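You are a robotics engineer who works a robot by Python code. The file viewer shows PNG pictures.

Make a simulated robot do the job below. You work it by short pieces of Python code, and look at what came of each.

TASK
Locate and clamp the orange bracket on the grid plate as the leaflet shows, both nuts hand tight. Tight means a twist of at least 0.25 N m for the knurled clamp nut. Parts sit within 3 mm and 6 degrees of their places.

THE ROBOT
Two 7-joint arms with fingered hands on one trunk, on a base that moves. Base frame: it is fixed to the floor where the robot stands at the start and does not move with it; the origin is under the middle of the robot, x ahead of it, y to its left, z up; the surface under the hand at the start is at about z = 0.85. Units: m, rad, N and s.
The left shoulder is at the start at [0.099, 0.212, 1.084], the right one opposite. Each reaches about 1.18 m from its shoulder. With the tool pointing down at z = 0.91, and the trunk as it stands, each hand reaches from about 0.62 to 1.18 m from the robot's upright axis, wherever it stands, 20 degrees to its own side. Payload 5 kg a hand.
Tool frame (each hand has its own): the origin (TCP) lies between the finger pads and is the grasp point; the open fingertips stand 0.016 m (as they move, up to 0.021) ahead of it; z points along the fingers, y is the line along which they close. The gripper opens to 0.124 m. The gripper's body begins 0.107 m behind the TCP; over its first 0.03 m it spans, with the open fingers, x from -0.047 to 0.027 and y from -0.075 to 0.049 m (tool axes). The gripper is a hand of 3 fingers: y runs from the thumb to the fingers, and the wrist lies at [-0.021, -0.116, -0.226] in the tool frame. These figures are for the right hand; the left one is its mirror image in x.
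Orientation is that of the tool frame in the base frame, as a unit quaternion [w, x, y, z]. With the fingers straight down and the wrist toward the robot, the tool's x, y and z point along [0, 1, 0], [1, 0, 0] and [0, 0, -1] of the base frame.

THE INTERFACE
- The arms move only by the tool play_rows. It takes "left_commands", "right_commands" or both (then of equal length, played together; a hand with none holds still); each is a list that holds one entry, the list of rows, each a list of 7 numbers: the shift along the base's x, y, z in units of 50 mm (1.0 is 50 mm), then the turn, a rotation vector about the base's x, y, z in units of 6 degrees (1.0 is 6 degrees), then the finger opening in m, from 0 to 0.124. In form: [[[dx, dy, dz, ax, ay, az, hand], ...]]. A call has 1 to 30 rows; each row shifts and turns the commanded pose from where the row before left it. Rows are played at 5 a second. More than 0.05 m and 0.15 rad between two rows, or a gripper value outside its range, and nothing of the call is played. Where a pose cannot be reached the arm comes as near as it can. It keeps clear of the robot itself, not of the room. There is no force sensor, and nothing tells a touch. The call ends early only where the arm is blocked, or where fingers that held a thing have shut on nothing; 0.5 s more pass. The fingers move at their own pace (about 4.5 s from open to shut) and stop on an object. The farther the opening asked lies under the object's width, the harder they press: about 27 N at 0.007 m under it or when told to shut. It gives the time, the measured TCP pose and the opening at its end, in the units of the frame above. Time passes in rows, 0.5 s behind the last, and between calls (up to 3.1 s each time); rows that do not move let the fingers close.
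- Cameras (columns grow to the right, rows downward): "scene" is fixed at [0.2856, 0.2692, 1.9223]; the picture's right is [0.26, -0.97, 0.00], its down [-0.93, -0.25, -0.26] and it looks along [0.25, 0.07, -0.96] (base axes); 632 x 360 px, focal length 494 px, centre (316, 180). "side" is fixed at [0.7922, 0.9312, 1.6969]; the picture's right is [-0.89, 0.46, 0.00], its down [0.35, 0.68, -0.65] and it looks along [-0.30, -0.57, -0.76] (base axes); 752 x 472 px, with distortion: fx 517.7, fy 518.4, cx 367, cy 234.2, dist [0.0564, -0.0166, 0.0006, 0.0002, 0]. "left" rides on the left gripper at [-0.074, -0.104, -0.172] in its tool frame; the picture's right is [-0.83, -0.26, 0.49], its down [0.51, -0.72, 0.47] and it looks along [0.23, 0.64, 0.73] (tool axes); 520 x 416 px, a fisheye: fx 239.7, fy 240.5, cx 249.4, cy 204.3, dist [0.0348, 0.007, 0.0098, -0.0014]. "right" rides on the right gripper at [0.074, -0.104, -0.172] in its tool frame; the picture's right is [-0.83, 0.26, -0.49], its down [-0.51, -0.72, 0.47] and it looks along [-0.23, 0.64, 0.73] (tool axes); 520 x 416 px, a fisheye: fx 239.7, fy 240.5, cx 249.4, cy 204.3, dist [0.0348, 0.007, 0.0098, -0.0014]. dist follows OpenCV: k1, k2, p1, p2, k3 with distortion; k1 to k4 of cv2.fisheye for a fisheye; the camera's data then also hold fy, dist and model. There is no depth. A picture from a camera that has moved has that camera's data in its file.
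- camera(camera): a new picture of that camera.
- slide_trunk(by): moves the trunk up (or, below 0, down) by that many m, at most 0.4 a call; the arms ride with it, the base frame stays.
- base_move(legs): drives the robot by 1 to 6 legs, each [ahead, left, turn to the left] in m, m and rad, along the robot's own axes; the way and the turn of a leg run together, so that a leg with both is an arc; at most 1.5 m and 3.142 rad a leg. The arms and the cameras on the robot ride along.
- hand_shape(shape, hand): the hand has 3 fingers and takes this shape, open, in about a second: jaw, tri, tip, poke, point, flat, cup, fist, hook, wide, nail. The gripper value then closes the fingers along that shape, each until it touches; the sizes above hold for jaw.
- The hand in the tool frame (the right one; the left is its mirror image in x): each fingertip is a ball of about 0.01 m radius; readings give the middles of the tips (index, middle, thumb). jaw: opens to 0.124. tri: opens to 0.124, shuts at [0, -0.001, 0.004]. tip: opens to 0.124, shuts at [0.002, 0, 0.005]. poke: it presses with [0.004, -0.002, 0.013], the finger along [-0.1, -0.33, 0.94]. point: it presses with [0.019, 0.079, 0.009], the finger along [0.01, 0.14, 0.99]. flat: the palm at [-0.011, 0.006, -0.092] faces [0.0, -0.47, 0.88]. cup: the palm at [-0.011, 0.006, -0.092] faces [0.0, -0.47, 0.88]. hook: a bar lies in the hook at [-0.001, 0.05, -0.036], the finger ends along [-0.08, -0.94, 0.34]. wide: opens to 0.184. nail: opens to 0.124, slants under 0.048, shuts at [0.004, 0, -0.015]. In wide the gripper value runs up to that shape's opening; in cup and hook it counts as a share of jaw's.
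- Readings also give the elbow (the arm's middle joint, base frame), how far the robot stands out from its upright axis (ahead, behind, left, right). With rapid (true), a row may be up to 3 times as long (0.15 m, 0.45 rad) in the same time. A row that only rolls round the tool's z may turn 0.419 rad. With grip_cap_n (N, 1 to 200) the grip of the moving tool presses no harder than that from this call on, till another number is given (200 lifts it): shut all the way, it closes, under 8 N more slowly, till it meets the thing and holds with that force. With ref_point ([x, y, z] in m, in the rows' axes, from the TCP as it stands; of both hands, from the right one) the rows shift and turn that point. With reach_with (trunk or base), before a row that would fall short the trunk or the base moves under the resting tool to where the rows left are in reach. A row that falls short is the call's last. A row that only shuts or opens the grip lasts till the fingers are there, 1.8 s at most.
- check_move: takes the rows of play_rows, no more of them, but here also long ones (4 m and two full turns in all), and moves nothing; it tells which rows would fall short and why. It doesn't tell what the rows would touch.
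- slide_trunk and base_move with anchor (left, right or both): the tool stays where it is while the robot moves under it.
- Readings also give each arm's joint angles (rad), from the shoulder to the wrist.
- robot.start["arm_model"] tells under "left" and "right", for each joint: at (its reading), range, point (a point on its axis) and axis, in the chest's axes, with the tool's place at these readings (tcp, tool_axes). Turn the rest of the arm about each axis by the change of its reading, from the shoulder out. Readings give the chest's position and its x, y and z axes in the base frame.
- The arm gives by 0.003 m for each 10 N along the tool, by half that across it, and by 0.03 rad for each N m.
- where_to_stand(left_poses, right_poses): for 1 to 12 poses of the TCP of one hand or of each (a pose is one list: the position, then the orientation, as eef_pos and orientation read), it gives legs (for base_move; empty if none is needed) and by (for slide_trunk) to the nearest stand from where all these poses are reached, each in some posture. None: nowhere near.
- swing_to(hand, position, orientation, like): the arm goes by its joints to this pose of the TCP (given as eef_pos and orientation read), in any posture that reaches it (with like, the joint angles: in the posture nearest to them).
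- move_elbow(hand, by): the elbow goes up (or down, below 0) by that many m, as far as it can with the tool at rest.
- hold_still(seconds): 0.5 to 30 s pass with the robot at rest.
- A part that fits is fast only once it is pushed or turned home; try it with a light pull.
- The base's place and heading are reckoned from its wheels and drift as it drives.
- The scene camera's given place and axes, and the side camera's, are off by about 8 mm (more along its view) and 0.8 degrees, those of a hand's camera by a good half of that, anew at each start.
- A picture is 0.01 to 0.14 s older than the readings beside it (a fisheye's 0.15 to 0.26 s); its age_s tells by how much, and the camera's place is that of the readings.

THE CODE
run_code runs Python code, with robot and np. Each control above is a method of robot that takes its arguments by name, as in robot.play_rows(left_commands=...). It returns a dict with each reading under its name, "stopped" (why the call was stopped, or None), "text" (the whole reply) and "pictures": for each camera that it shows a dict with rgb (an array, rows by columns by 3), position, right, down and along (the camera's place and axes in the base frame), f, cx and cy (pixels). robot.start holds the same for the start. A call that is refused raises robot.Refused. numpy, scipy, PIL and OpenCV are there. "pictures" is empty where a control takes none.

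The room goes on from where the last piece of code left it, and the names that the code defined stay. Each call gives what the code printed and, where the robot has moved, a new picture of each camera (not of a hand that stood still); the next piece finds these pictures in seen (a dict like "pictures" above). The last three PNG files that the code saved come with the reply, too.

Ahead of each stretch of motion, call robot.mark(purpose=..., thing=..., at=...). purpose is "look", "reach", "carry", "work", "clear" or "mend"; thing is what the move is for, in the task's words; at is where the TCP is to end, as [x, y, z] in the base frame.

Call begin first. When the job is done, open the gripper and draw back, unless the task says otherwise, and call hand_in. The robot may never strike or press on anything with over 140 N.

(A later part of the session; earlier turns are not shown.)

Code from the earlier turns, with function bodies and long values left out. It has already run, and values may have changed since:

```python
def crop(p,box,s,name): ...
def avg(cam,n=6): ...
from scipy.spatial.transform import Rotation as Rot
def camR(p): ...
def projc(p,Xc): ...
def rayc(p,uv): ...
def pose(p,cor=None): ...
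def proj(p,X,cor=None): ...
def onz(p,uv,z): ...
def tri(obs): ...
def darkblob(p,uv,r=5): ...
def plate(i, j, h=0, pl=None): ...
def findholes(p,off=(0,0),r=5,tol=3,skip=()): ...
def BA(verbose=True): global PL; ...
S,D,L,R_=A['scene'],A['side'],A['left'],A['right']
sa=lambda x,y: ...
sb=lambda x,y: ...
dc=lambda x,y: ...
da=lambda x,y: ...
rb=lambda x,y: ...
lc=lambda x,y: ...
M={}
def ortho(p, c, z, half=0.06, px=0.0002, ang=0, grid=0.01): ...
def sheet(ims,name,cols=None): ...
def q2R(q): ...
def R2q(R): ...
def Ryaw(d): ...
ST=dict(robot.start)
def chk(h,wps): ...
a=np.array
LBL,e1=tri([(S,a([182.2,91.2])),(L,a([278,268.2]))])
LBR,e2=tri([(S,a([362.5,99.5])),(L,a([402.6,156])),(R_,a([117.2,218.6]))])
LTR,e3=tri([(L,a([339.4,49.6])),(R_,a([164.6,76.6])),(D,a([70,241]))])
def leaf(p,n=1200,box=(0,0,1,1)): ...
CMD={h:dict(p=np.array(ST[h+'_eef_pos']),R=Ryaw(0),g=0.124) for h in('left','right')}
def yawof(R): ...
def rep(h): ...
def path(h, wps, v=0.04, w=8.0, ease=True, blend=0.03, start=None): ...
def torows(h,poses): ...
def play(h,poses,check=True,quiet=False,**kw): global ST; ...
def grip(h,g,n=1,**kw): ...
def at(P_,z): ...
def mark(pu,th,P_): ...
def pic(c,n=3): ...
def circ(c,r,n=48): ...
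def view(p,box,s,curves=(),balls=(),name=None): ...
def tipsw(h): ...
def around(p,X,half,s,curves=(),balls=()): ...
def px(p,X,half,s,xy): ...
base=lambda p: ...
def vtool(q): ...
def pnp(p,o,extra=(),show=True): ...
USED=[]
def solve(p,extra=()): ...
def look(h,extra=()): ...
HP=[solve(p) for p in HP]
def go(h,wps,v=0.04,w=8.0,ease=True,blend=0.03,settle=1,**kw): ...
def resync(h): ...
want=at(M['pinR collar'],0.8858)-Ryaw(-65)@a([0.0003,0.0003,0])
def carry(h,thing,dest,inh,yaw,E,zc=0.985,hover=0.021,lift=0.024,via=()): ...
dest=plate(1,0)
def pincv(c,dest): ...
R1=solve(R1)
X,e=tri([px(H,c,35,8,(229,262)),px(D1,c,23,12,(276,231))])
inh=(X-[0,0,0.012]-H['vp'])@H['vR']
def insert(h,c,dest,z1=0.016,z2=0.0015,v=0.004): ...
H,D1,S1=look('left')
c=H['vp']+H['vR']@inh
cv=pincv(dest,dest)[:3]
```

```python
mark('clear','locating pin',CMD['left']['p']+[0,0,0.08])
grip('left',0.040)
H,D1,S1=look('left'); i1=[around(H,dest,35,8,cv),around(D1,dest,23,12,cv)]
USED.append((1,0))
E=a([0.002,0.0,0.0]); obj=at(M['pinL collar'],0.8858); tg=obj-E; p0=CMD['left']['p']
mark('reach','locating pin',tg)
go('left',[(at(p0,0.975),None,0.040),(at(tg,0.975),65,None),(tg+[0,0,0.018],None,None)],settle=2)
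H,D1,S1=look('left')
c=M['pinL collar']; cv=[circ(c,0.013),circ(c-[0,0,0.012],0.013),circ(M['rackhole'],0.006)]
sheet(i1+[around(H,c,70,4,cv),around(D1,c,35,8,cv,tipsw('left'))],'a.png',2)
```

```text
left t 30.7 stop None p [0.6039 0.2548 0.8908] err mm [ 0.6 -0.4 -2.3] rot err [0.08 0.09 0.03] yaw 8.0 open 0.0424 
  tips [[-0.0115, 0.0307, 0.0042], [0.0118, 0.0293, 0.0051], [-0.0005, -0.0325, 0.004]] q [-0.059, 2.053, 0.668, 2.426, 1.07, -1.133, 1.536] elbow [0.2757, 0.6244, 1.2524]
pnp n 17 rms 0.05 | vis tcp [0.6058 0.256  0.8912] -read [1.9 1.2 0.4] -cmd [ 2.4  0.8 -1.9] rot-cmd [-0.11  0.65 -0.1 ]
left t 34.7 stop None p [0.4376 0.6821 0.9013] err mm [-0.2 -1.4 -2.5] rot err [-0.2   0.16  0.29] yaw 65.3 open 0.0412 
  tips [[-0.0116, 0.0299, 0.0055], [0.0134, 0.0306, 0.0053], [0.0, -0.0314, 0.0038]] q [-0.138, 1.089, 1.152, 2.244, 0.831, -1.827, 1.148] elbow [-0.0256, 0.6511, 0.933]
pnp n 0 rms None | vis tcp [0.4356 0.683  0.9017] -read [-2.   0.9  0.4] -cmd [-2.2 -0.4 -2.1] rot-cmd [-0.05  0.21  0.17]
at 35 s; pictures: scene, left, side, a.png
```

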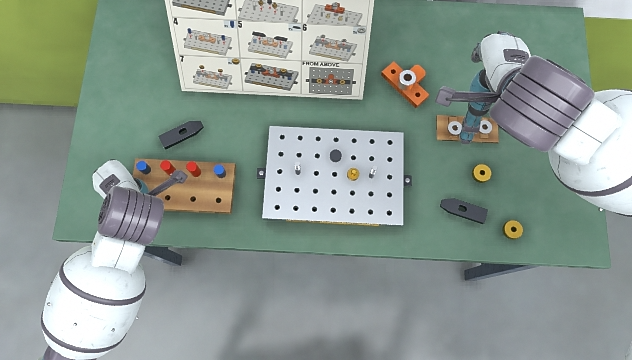

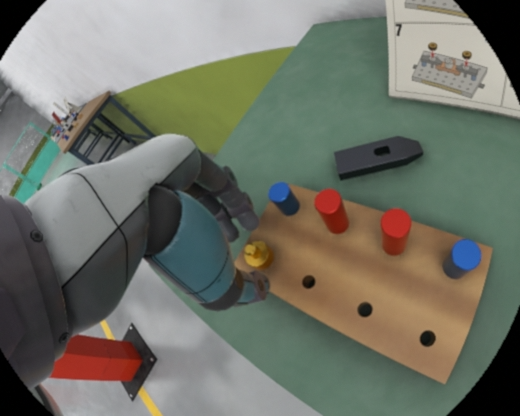

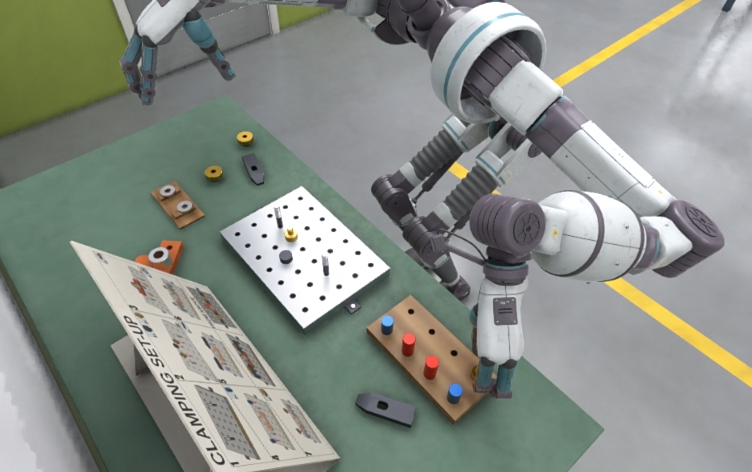

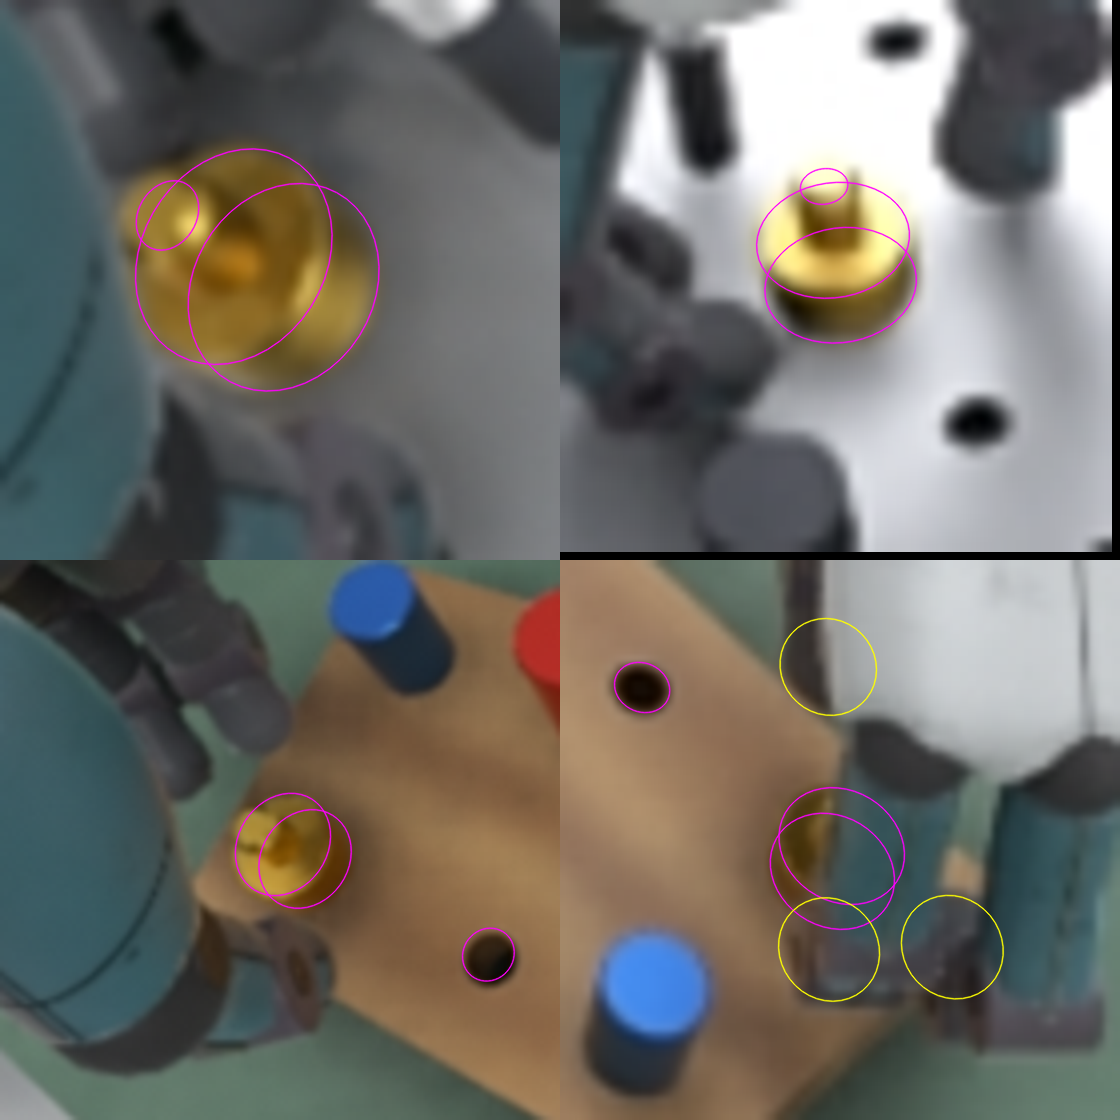

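```python
RH=[]
for k in ['rest','pinR collar','rackhole']:
    g=at(M[k],0.8715); ob=[(p,darkblob(p,proj(p,g)[0],6)) for p in (S1,D1)]; X,e=tri(ob); print(X,e); RH.append(X)
def topblob(p,X,r=0.011):
    # centre of the bright top face
    q=proj(p,X)[0]; rr=np.linalg.norm(proj(p,circ(X,r))-q,axis=1).max()+4
    yy,xx=np.mgrid[:p['rgb'].shape[0],:p['rgb'].shape[1]]; m=np.hypot(xx+.5-q[0],yy+.5-q[1])<rr
    col=np.median(p['rgb'][np.hypot(xx+.5-q[0],yy+.5-q[1])<rr*0.3].astype(float),0)
    m&=np.linalg.norm(p['rgb']-col,axis=2)<0.22*np.linalg.norm(col)
    return a([xx[m].mean()+.5,yy[m].mean()+.5])
def rackex(p,keys=('blueL','blueR')):
    ex=[]
    for X in RH:
        b=darkblob(p,proj(p,X)[0],12)
        if b is not None and np.linalg.norm(b-proj(p,X)[0])<5: ex.append((X,b))
    for k in keys: ex.append((M[k],topblob(p,M[k])))
    return ex
ex=rackex(H); print([(proj(H,X)[0]-b).round(1) for X,b in ex])
H=solve(H,ex); HP[-1]=H; print([(proj(H,X)[0]-b).round(1) for X,b in ex])
sheet([around(H,c,70,6,cv)],'a.png')
```

```text
[0.47522369 0.52259135 0.87111723] [ 0.1  -0.08  0.11  0.01]
[0.46344772 0.57621703 0.87072408] [ 0.1  -0.07  0.11  0.01]
Traceback (most recent call last):
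  File "code27", line 4, in <module>
    g=at(M[k],0.8715); ob=[(p,darkblob(p,proj(p,g)[0],6)) for p in (S1,D1)]; X,e=tri(ob); print(X,e); RH.append(X)
                                                                                 ~~~^^^^
  File "code4", line 44, in tri
    R,t=pose(p); d=(rayc(p,uv)@R.T)[0]; Q=np.eye(3)-np.outer(d,d); M+=Q; b+=Q@t
                    ~~~~^^^^^^
  File "code4", line 20, in rayc
    x=(uv[:,0]-p['cx'])/fx; y=(uv[:,1]-p['cy'])/fy
                               ~~^^^^^
IndexError: index 1 is out of bounds for axis 1 with size 1
at 35 s; pictures: none, as the robot has not moved
```

```python
g=M['rackhole']; X,e=tri([(p,darkblob(p,proj(p,g)[0],6)) for p in (S,D)]); print(X,e); RH.append(X)
RH=[at(x,0.871) for x in RH]
def topblob(p,X,r=0.011):
    q=proj(p,X)[0]; rr=np.linalg.norm(proj(p,circ(X,r))-q,axis=1).max()+4
    yy,xx=np.mgrid[:p['rgb'].shape[0],:p['rgb'].shape[1]]; m=np.hypot(xx+.5-q[0],yy+.5-q[1])<rr
    col=np.median(p['rgb'][np.hypot(xx+.5-q[0],yy+.5-q[1])<rr*0.3].astype(float),0)
    m&=np.linalg.norm(p['rgb']-col,axis=2)<0.22*np.linalg.norm(col)
    return a([xx[m].mean()+.5,yy[m].mean()+.5])
for k in ('blueL','blueR'):
    print(M[k],[onz(p,topblob(p,M[k]),0.903)[0].round(4) for p in (S,D,L)]); M[k]=np.mean([onz(p,topblob(p,M[k]),0.903)[0] for p in (S,D,L)],0)
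def rackex(p,keys=('blueL','blueR')):
    ex=[]
    for X in RH:
        b=darkblob(p,proj(p,X)[0],12)
        if b is not None and np.linalg.norm(b-proj(p,X)[0])<5: ex.append((X,b))
    for k in keys: ex.append((M[k],topblob(p,M[k])))
    return ex
ex=rackex(H); print([(proj(H,X)[0]-b).round(1) for X,b in ex])
H=solve(H,ex); HP[-1]=H; print([(proj(H,X)[0]-b).round(1) for X,b in ex])
sheet([around(H,c,70,6,cv)],'a.png')
```

```text
[0.45167179 0.62989803 0.87102799] [ 0.12 -0.09  0.12  0.01]
[0.49847016 0.69606179 0.90181878] [array([0.4977, 0.6956, 0.903 ]), array([0.4988, 0.6965, 0.903 ]), array([0.4979, 0.6958, 0.903 ])]
[0.53390583 0.53556642 0.90309283] [array([0.5335, 0.5354, 0.903 ]), array([0.5343, 0.5355, 0.903 ]), array([0.5334, 0.5353, 0.903 ])]
[array([-1. , -1.4]), array([-1. , -1.6]), array([-0.7, -1.7]), array([-0.7, -0.8]), array([-0.9, -2.2])]
pnp n 0 rms None | vis tcp [0.4361 0.6845 0.9018] -read [-1.5  2.4  0.5] -cmd [-1.7  1.  -2. ] rot-cmd [-0.26  0.17  0.15]
[array([-0.2,  0.2]), array([-0.1, -0. ]), array([ 0.1, -0.2]), array([0. , 0.3]), array([ 0.2, -0.2])]
at 35 s; pictures: a.png
```

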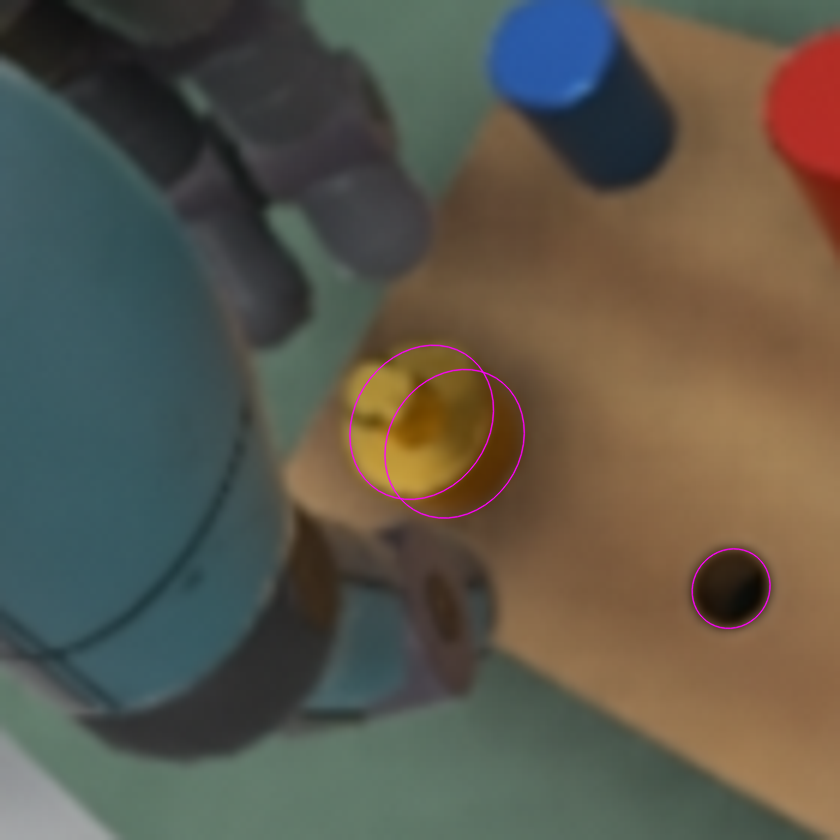

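```python
obj=at(M['pinL collar']+[-0.0002,0.0003,0],0.8858)
want=obj-Ryaw(65)@a([0.0006,0.0,0])
go('left',[(CMD['left']['p']+want-H['vp'],None,0.035)],v=0.008,settle=0)
grip('left',0.0,grip_cap_n=12)
H=pic('left'); H=solve(H,rackex(H)); HP.append(H)
inh=(at(obj,0.8717)-H['vp'])@H['vR']; print(inh); i0=around(H,at(obj,0.8717),35,8,pincv(at(obj,0.8717),obj)[:3])
assert 0.014<ST['left_opening']<0.027
dest=plate(-1,0)
carry('left','locating pin',dest,inh,16,a([0.0028,0.0008,-0.001]))
H,D1,S1=look('left')
c=H['vp']+H['vR']@inh; print((c-dest)*1000)
cv=pincv(c,dest)
R1=pic('right'); R1=solve(R1)
sheet([around(H,c,35,8,cv),around(D1,c,23,12,cv),around(R1,c,23,12,cv),i0,around(D1,c,23,12),around(R1,c,23,12)],'a.png',3)
```

```text
left t 36.0 stop None p [0.4429 0.6824 0.8855] err mm [ 1.1 -0.1 -2.3] rot err [-0.2   0.16  0.29] yaw 65.3 open 0.0342 
  tips [[-0.0115, 0.0263, 0.0046], [0.013, 0.0266, 0.0056], [-0.0003, -0.0276, 0.0032]] q [-0.143, 1.086, 1.115, 2.241, 0.81, -1.799, 1.166] elbow [-0.0269, 0.6488, 0.9319]
left t 37.5 stop None p [0.4427 0.6825 0.8856] err mm [ 0.9 -0.  -2.2] rot err [-0.14 -0.09  0.04] yaw 65.0 open 0.0167 
  tips [[-0.0127, 0.014, 0.0042], [0.0116, 0.0195, 0.0051], [0.0002, -0.0208, 0.0032]] q [-0.143, 1.084, 1.115, 2.241, 0.81, -1.799, 1.164] elbow [-0.0269, 0.6488, 0.9319]
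pnp n 0 rms None | vis tcp [0.4421 0.6838 0.8867] -read [-0.6  1.3  1.1] -cmd [ 0.3  1.3 -1.1] rot-cmd [-0.21  0.08  0.17]
[ 0.00225437 -0.0009892   0.01501145]
left t 41.9 stop None p [0.5876 0.3332 0.9106] err mm [ 0.3  0.6 -2.7] rot err [-0.05  0.32  0.26] yaw 16.3 open 0.0167 
  tips [[-0.0116, 0.014, 0.0038], [0.013, 0.019, 0.0051], [0.0002, -0.0208, 0.0032]] q [-0.225, 1.772, 0.953, 2.424, 1.094, -1.372, 1.37] elbow [0.2049, 0.6742, 1.1497]
pnp n 22 rms 0.06 | vis tcp [0.5906 0.3339 0.9113] -read [3.  0.7 0.7] -cmd [ 3.3  1.3 -2. ] rot-cmd [-0.16  0.79  0.19]
[ 0.32245759  0.4672096  19.98932309]
pnp n 19 rms 0.05 | vis tcp [0.6985 0.0995 1.1749] -read [ 1.3 -1.5 -2.8] -cmd [ 1.1 -2.6 -2.2] rot-cmd [-0.1   0.33 -0.16]
at 42 s; pictures: scene, left, side, a.png
```

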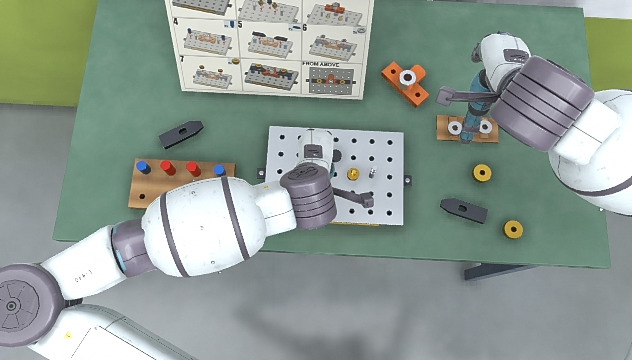

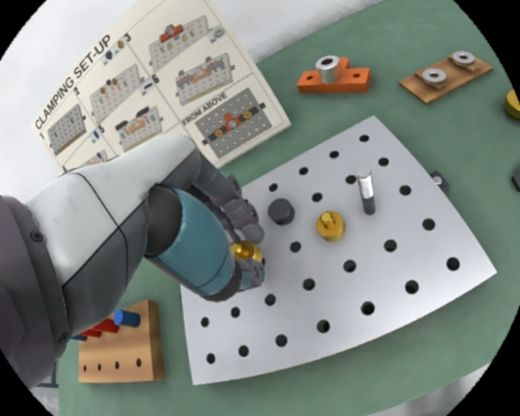

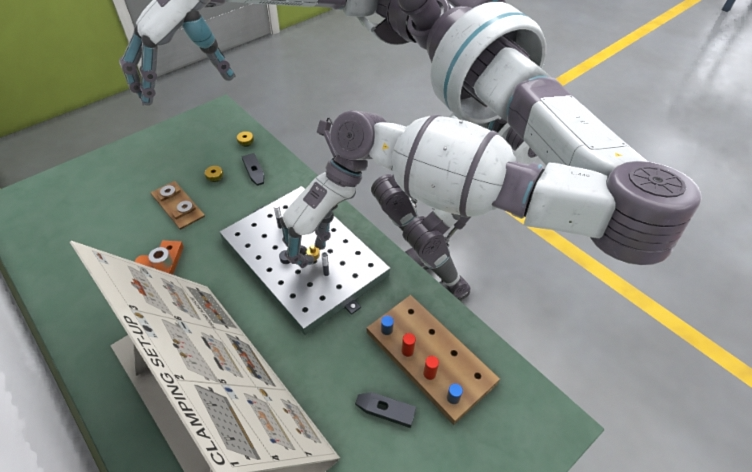

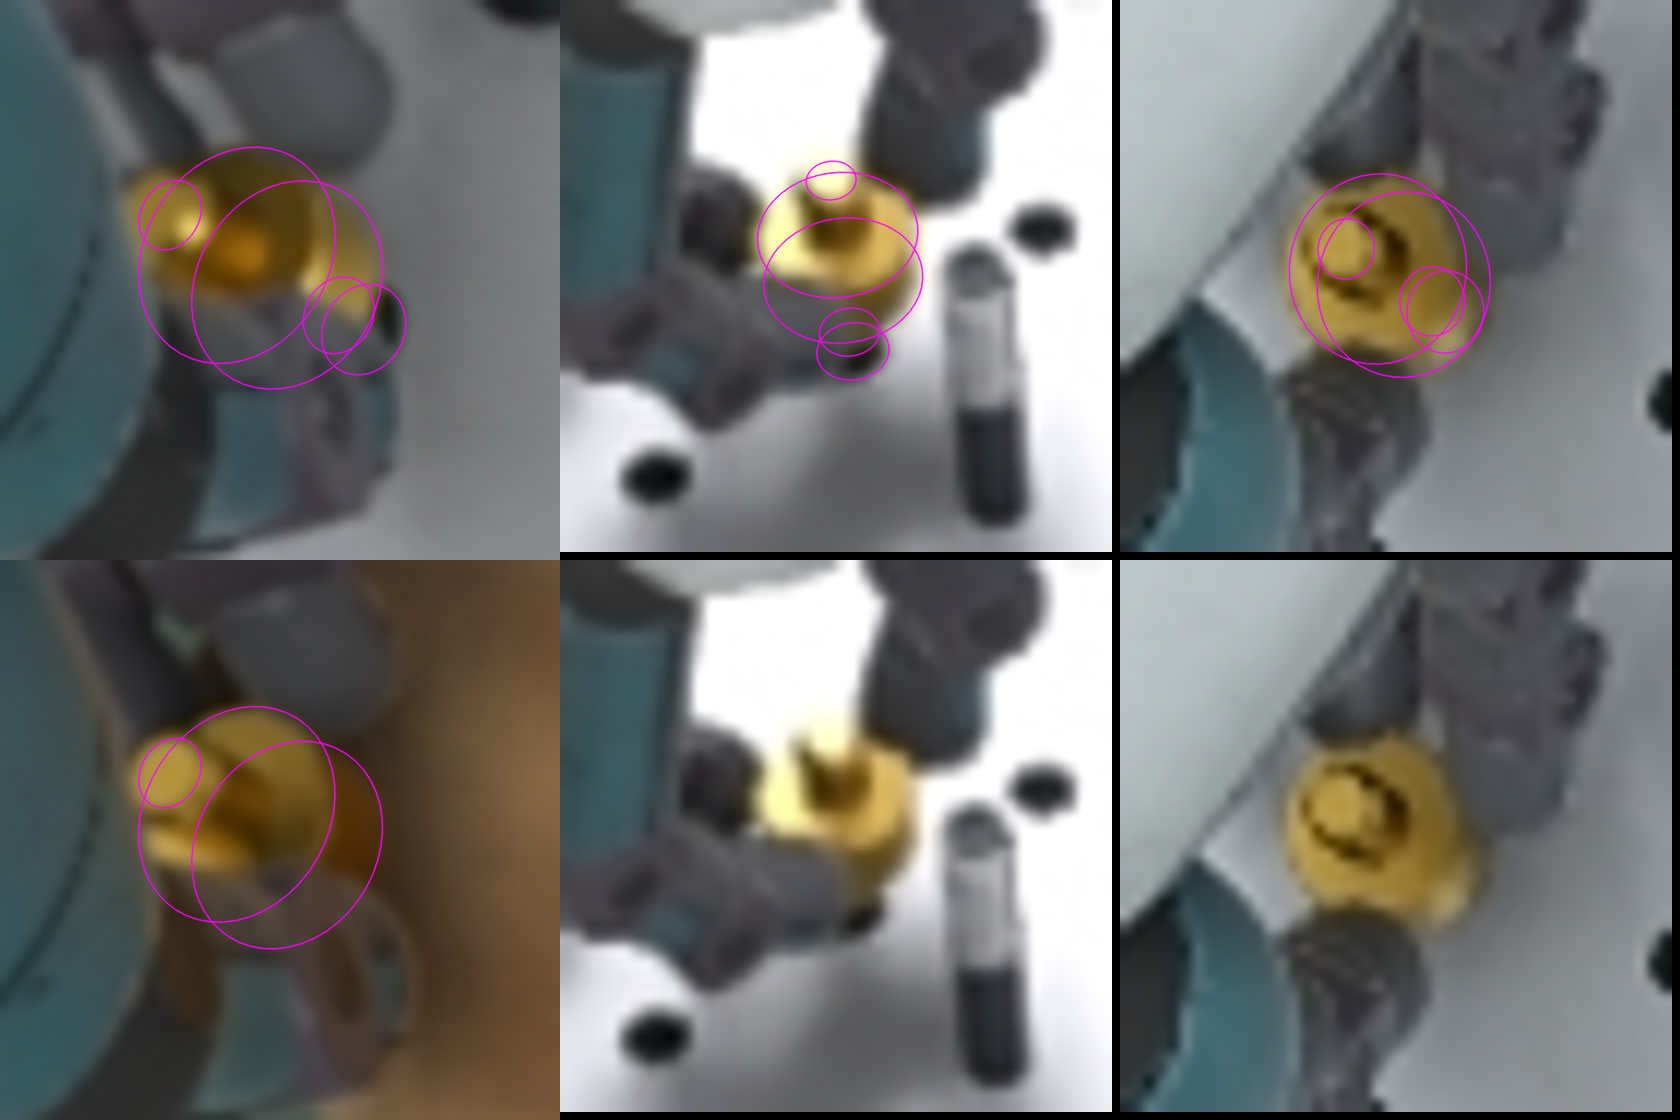

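```python
insert('left',c+[0.0001,0.0002,0],dest,z2=0.001)
H,D1,S1=look('left')
c=H['vp']+H['vR']@inh; print((c-dest)*1000)
cv=pincv(dest,dest)[:3]; R1=solve(pic('right'))
sheet([around(H,c,35,8,cv),around(D1,c,23,12,cv),around(R1,c,23,12,cv)],'a.png',3)
```

```text
left t 43.6 stop None p [0.5879 0.3317 0.8922] err mm [ 1.1 -0.2 -2.1] rot err [-0.02  0.16  0.26] yaw 16.3 open 0.0168 
  tips [[-0.0124, 0.014, 0.0053], [0.0139, 0.0189, 0.0049], [-0.0005, -0.0192, 0.0034]] q [-0.25, 1.772, 0.927, 2.431, 1.047, -1.351, 1.393] elbow [0.2073, 0.6757, 1.1473]
pnp n 20 rms 0.07 | vis tcp [0.5902 0.3329 0.8927] -read [2.3 1.2 0.5] -cmd [ 3.3  1.  -1.6] rot-cmd [-0.15  0.72  0.2 ]
[-0.06948084 -0.46407807  1.43112189]
pnp n 19 rms 0.06 | vis tcp [0.6985 0.0994 1.1752] -read [ 1.3 -1.8 -2.4] -cmd [ 1.1 -2.7 -1.9] rot-cmd [-0.12  0.32 -0.17]
at 44 s; pictures: scene, left, side, a.png
```

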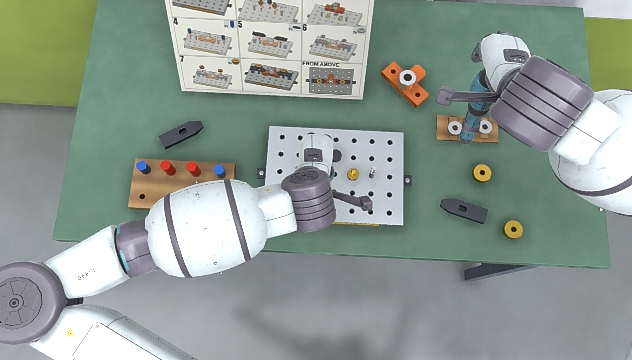

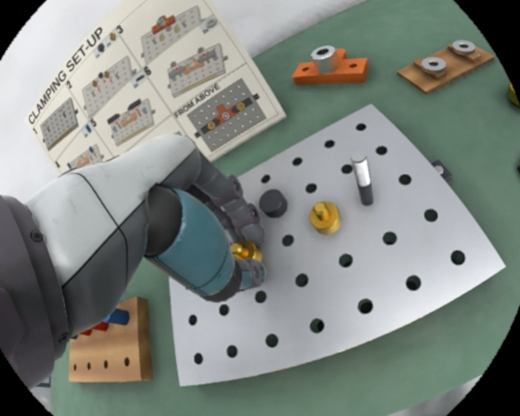

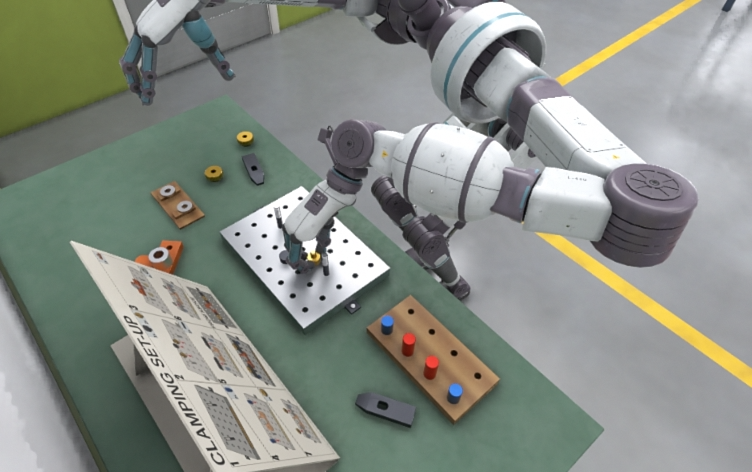

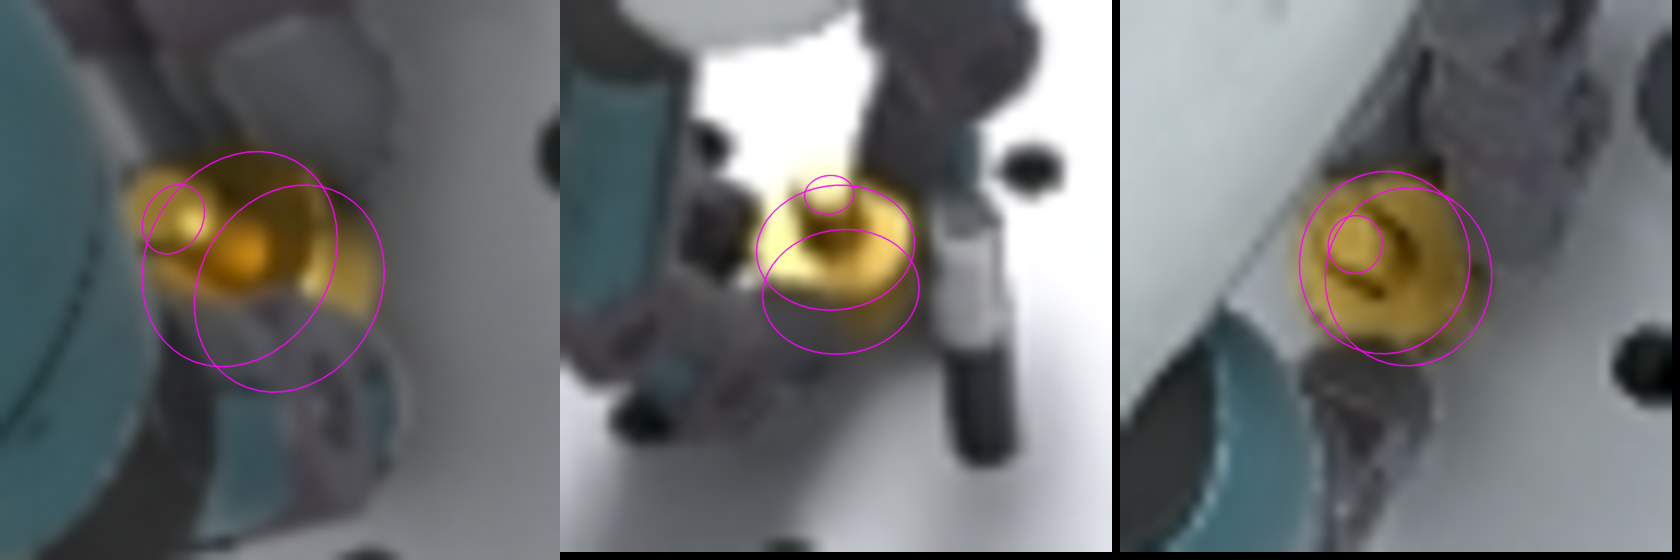

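```python
play('left',[dict(CMD['left'],p=CMD['left']['p']-[0,0,0.0008])],quiet=True)
mark('clear','locating pin',CMD['left']['p']+[0,0,0.08])
grip('left',0.040)
USED.append((-1,0))
tg=at(M['blueR'],0.897)-a([0.002,0.001,-0.0015]); p0=CMD['left']['p']
mark('reach','blue heel pin',tg)
go('left',[(at(p0,0.975),None,0.040),(at(tg,0.975),12.5,None),(tg+[0,0,0.028],None,None)],settle=0)
tg=at(M['boss'],0.890)-a([0.001,-0.002,-0.001])
mark('reach','orange bracket',tg)
ST.update(robot.hand_shape(shape='tri',hand='right'))
go('right',[(at(tg,0.99),-32.3,0.056),(tg+[0,0,0.032],None,None)],settle=2)
H,D1,S1=look('right'); HL=solve(pic('left'))
def brcv(c,yaw):
    # c: centre of the underside
    Rz=Rot.from_euler('z',yaw,degrees=True).as_matrix() if np.isscalar(yaw) else yaw
    o=a([[-.02,.058],[.02,.058],[.02,.017],[.057,.017],[.057,-.017],[.02,-.017],[.02,-.058],[-.02,-.058],[-.02,.058]])
    cs=[np.c_[o,np.full(len(o),0.02)],circ([0,0.04,0.02],0.0055),circ([0,-0.04,0.02],0.0055),circ([0,0,0.048],0.018),circ([0,0,0.048],0.009)]
    return [c+x@Rz.T for x in cs]
cb=at((M['bh1']+M['bh2'])/2,0.851); cv=brcv(cb,-32.3)
pc=pincv(plate(1,0),dest)[:3]+pincv(plate(-1,0),dest)[:3]+pincv(plate(0,1),dest)[:2]
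sheet([around(H,cb,90,4,cv,tipsw('right')),around(D1,cb+[0,0,0.04],45,8,cv,tipsw('right')),around(HL,plate(0,0),45,8,pc),around(D1,plate(0,0),36,10,pc)],'a.png',2)
```

```text
left t 45.5 stop None p [0.588  0.3318 0.8919] err mm [ 1.2 -0.1 -1.6] rot err [0.   0.   0.35] yaw 16.4 open 0.0401 
  tips [[-0.0121, 0.0307, 0.0056], [0.0132, 0.0302, 0.0051], [0.0005, -0.0307, 0.0027]] q [-0.25, 1.772, 0.925, 2.431, 1.045, -1.349, 1.395] elbow [0.2073, 0.6757, 1.1473]
left t 47.8 stop None p [0.5313 0.5359 0.9255] err mm [-0.4  1.5 -1. ] rot err [ 0.07  0.09 -0.16] yaw 12.3 open 0.0405 
  tips [[-0.0121, 0.0307, 0.0056], [0.0132, 0.0302, 0.0051], [0.0005, -0.0316, 0.0039]] q [-0.105, 1.248, 1.077, 2.274, 1.201, -1.44, 0.613] elbow [0.0292, 0.6758, 0.9842]
right t 51.4 stop None p [0.8544 0.1962 0.9235] err mm [-0.6 -0.4  0.5] rot err [-0.21  0.15 -0.06] yaw -32.4 open 0.0551 
  tips [[0.012, 0.0372, 0.0046], [-0.0116, 0.0364, 0.0039], [-0.0007, -0.0392, 0.0027]] q [2.323, -0.017, -1.604, 1.236, 1.066, -1.726, 1.763] elbow [0.5738, -0.1657, 1.1411]
pnp n 0 rms None | vis tcp [0.8546 0.1954 0.9234] -read [ 0.2 -0.8 -0.1] -cmd [-0.5 -1.2  0.4] rot-cmd [-0.14  0.14 -0.04]
pnp n 23 rms 0.04 | vis tcp [0.5324 0.5362 0.9259] -read [ 0.9  1.9 -0.4] -cmd [ 0.7  1.8 -0.6] rot-cmd [-0.07  0.46 -0.09]
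at 52 s; pictures: scene, right, left, side, a.png
```

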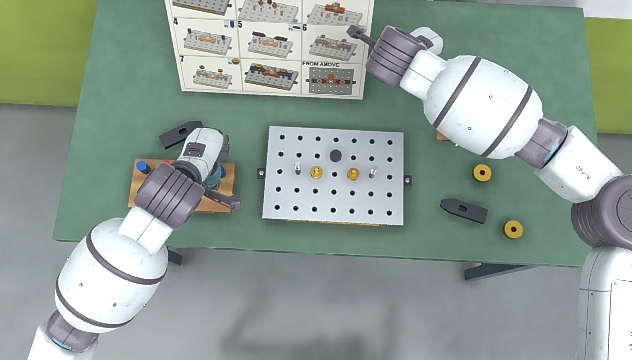

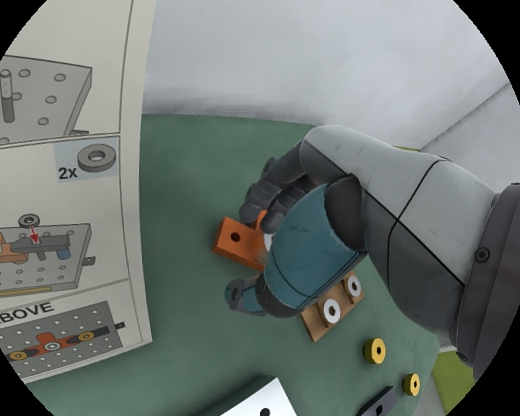

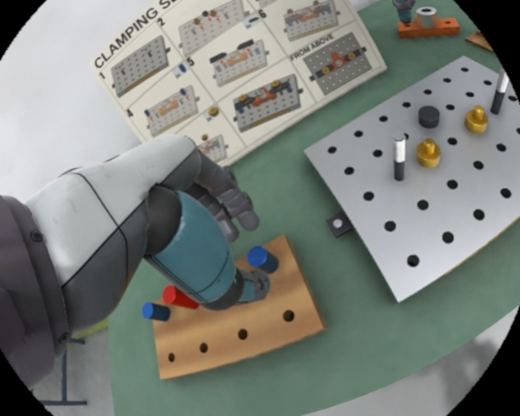

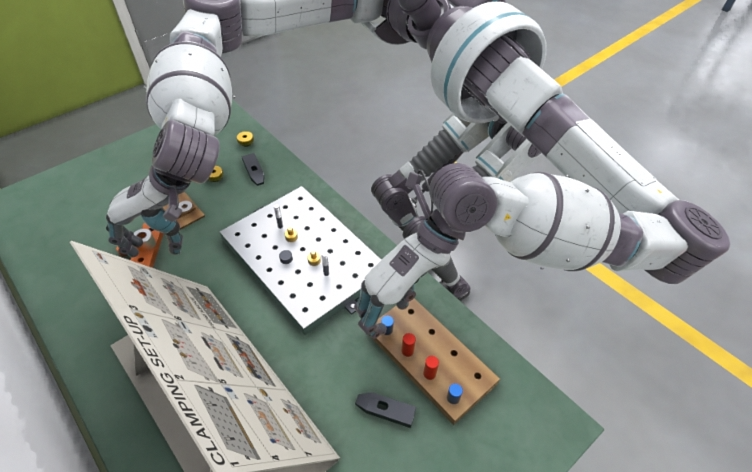

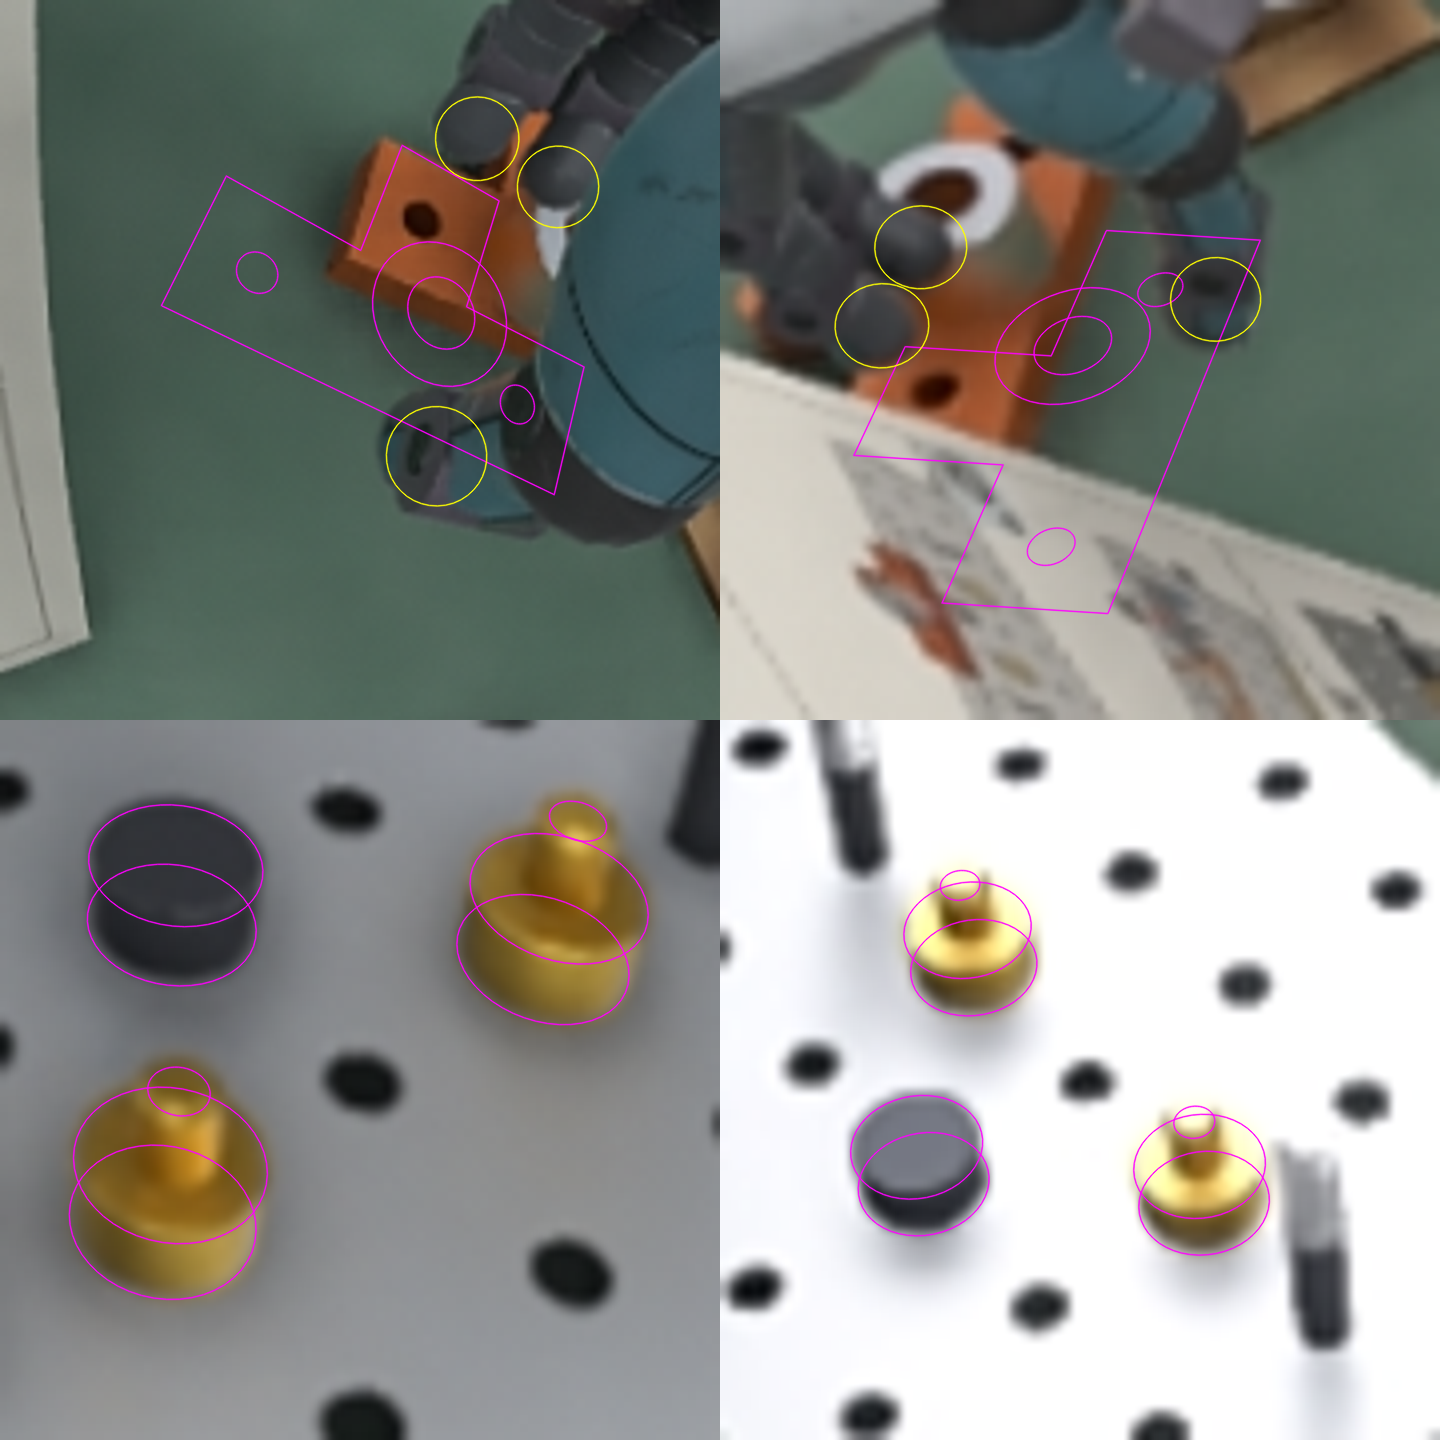

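```python
cD=cb+[0,0,0.04]
b1,e=tri([px(H,cb,90,4,(421,219)),px(D1,cD,45,8,(216,391))]); print(b1,e)
print(onz(*px(D1,cD,45,8,(216,391)),0.871),onz(*px(H,cb,90,4,(421,219)),0.871),onz(*px(D1,cD,45,8,(222,197)),0.899),onz(*px(D1,cD,45,8,(293,146)),0.871))
b1=onz(*px(D1,cD,45,8,(216,391)),0.871)[0]; b2=onz(*px(D1,cD,45,8,(293,146)),0.871)[0]
d=b1-b2; yb=np.degrees(np.arctan2(d[1],d[0]))-90; print(yb,np.linalg.norm(d))
cb2=at(b1-d/np.linalg.norm(d)*0.04,0.851); cv=brcv(cb2,yb); print(cb2,cb2-cb)
oth=[circ(M['nut1'],0.02),circ(M['nut2'],0.02),circ(M['w1'],0.016),circ(M['w2'],0.016),circ(plate(3,2),0.006),circ(M['strapR slot'],0.007),a([LBL,LBR,LTR])]
sheet([around(H,cb,90,4,cv,tipsw('right')),around(D1,cD,45,8,cv),view(HL,(385,0,475,90),8,cv)],'a.png',3)
view(H,(0,0,520,416),3,cv+oth,name='b.png');
```

```text
[0.88693305 0.18377933 0.8830504 ] [ 0.79 -1.13  2.01  1.25]
[[0.8911665  0.16767803 0.871     ]] [[0.89014627 0.1778059  0.871     ]] [[0.87318619 0.13240352 0.899     ]] [[0.85609145 0.09507382 0.871     ]]
-25.785155855522902 0.08063269071197156
[0.87376658 0.13166077 0.851     ] [ 0.01798998 -0.06307624  0.        ]
at 52 s; pictures: b.png
```

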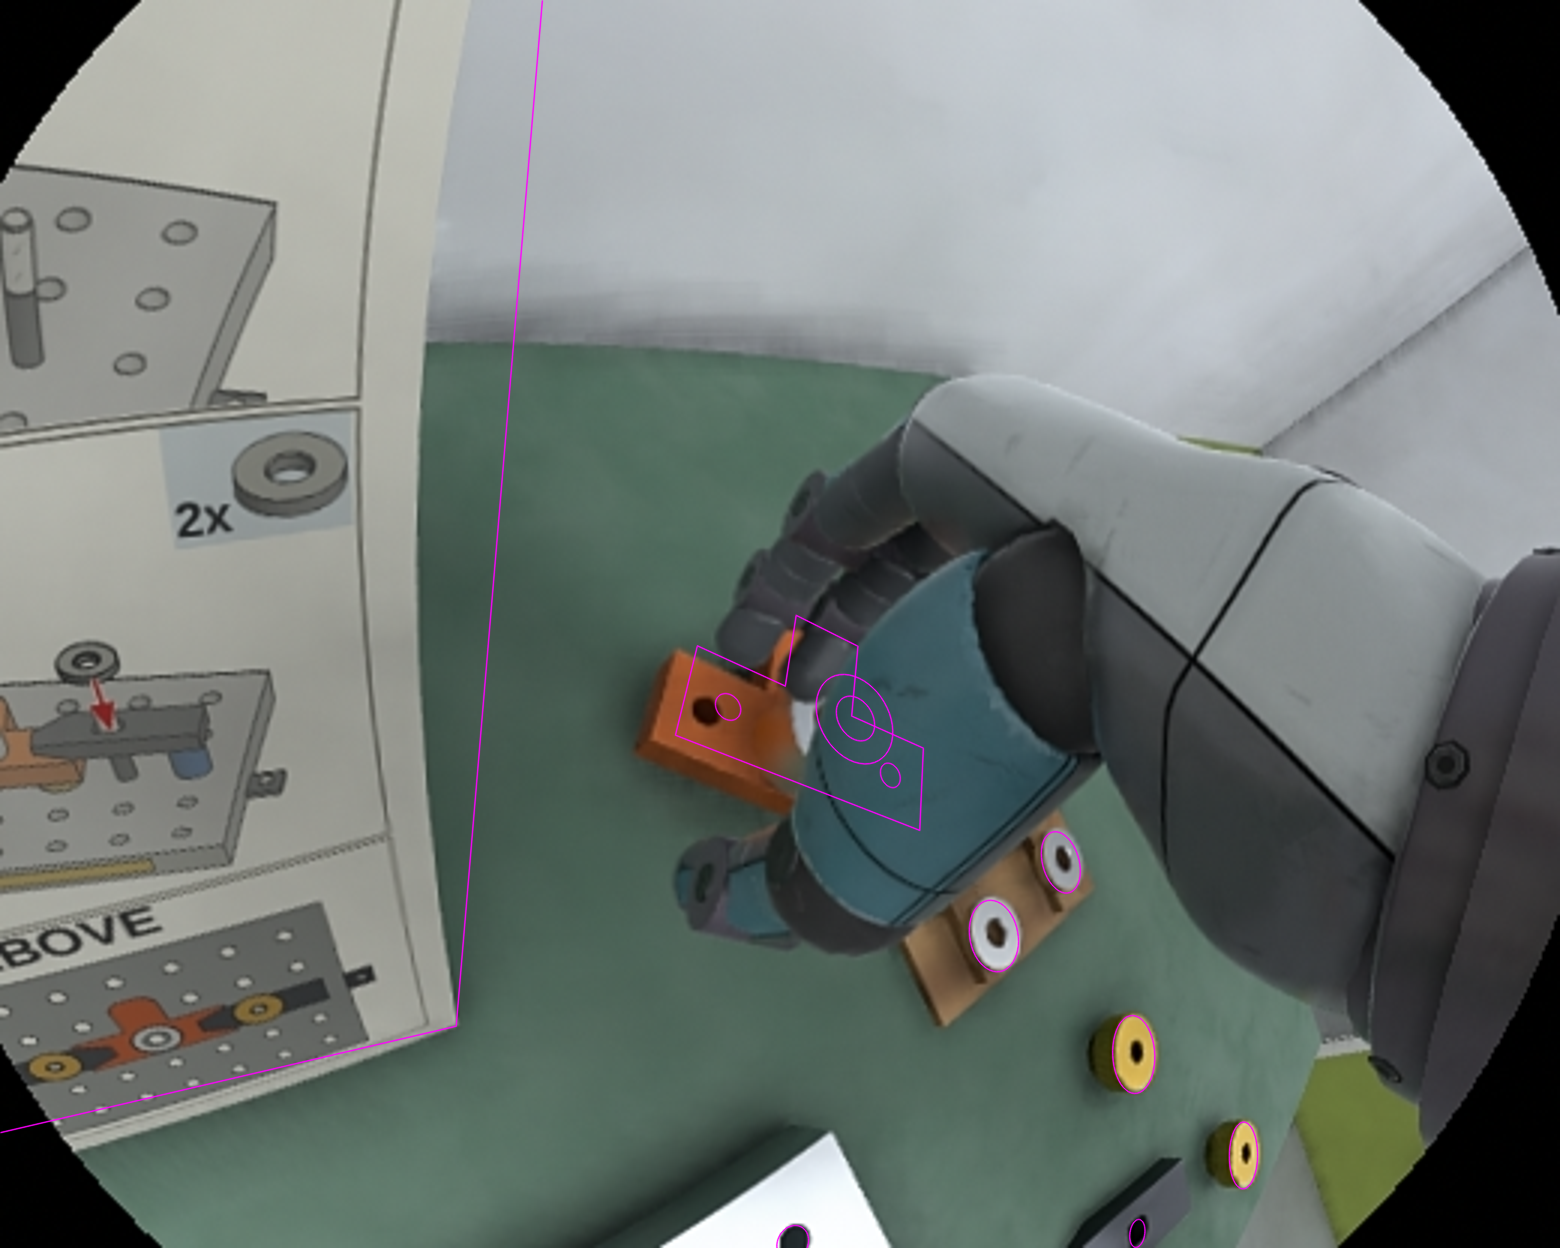

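```python
H,D1,S1=look('right'); HL=solve(pic('left'))
print(H['age_s'],D1['age_s'],HL['age_s'])
sheet([around(H,cb2,70,4,cv,tipsw('right')),around(D1,cb2+[0,0,0.03],35,8,cv),view(HL,(400,0,470,70),8,cv)],'a.png',3)
sheet([S1['rgb'],D1['rgb']],'b.png')
```

```text
pnp n 0 rms None | vis tcp [0.8546 0.1954 0.9234] -read [ 0.2 -0.8 -0.1] -cmd [-0.5 -1.2  0.4] rot-cmd [-0.14  0.14 -0.04]
pnp n 23 rms 0.04 | vis tcp [0.5324 0.5362 0.9259] -read [ 0.9  1.9 -0.4] -cmd [ 0.7  1.8 -0.6] rot-cmd [-0.07  0.46 -0.09]
0.2 0.081 0.196
at 52 s; pictures: a.png, b.png
```

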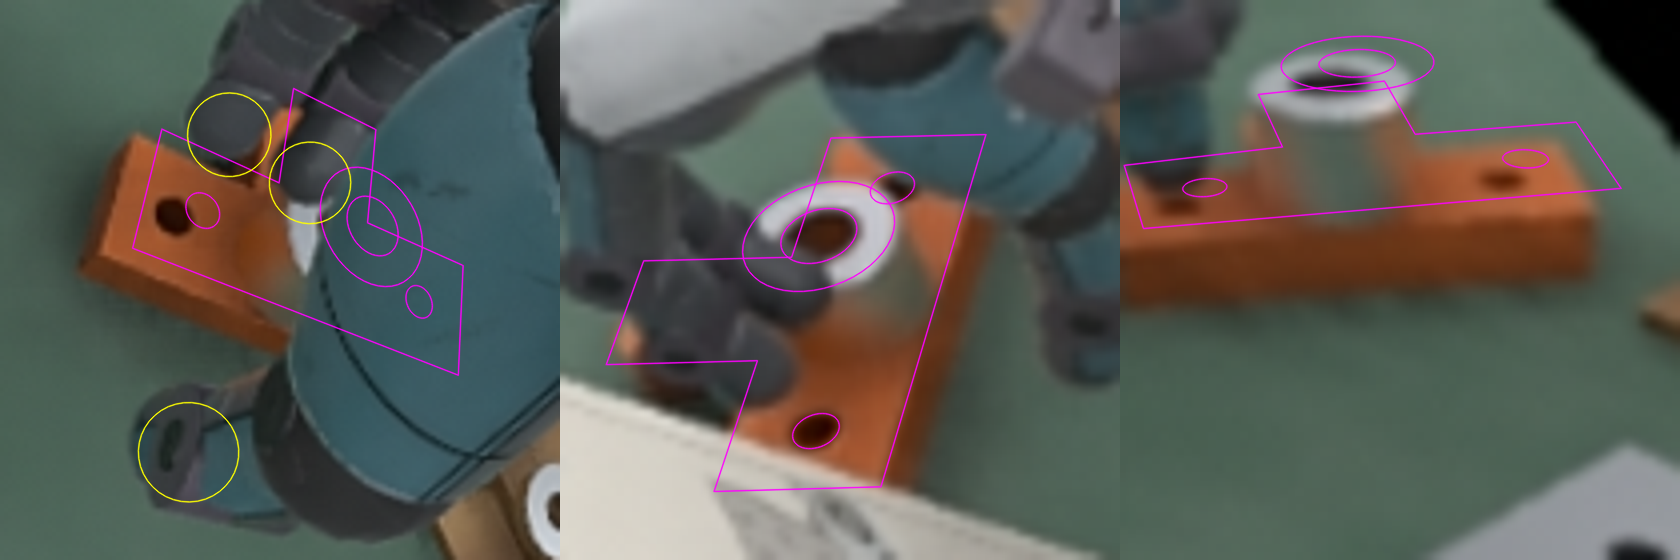

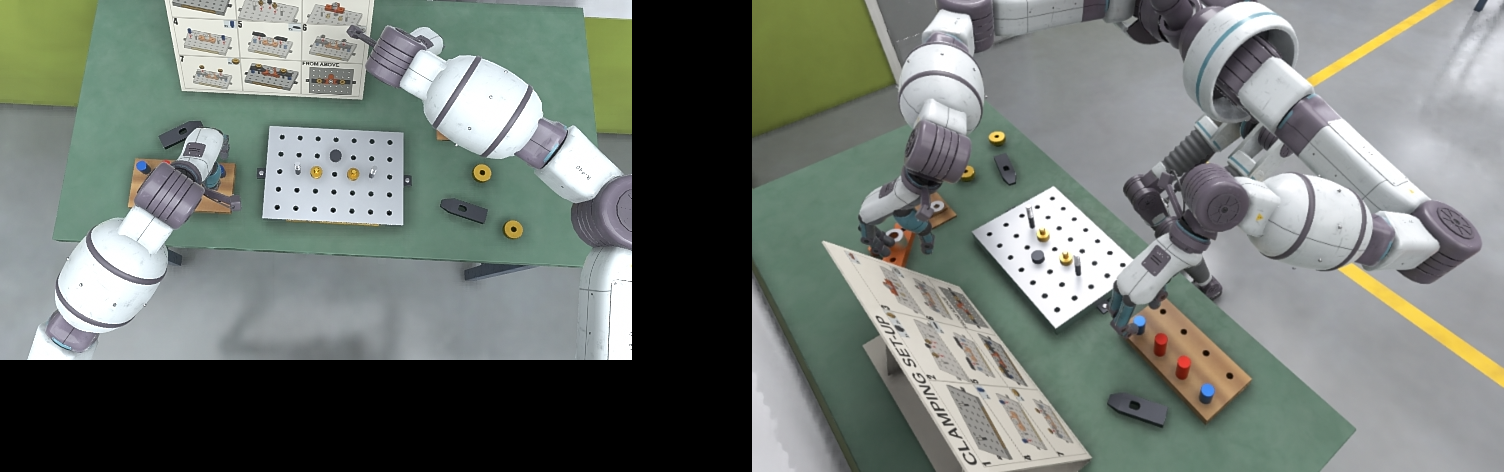

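```python
ST.update(robot.hold_still(seconds=1.0))
H,D1,S1=look('right'); HL=solve(pic('left'))
sheet([around(H,cb2,70,4,cv,tipsw('right')),around(D1,cb2+[0,0,0.03],35,8,cv),view(HL,(400,0,470,70),8,cv)],'a.png',3)
```

```text
pnp n 0 rms None | vis tcp [0.8545 0.1955 0.9234] -read [-0.1 -0.8  0.4] -cmd [-0.5 -1.1  0.4] rot-cmd [-0.14  0.16 -0.04]
pnp n 23 rms 0.04 | vis tcp [0.5325 0.5361 0.9259] -read [ 0.8  1.9 -0.2] -cmd [ 0.8  1.7 -0.6] rot-cmd [-0.05  0.47 -0.09]
at 53 s; pictures: scene, side, a.png
```

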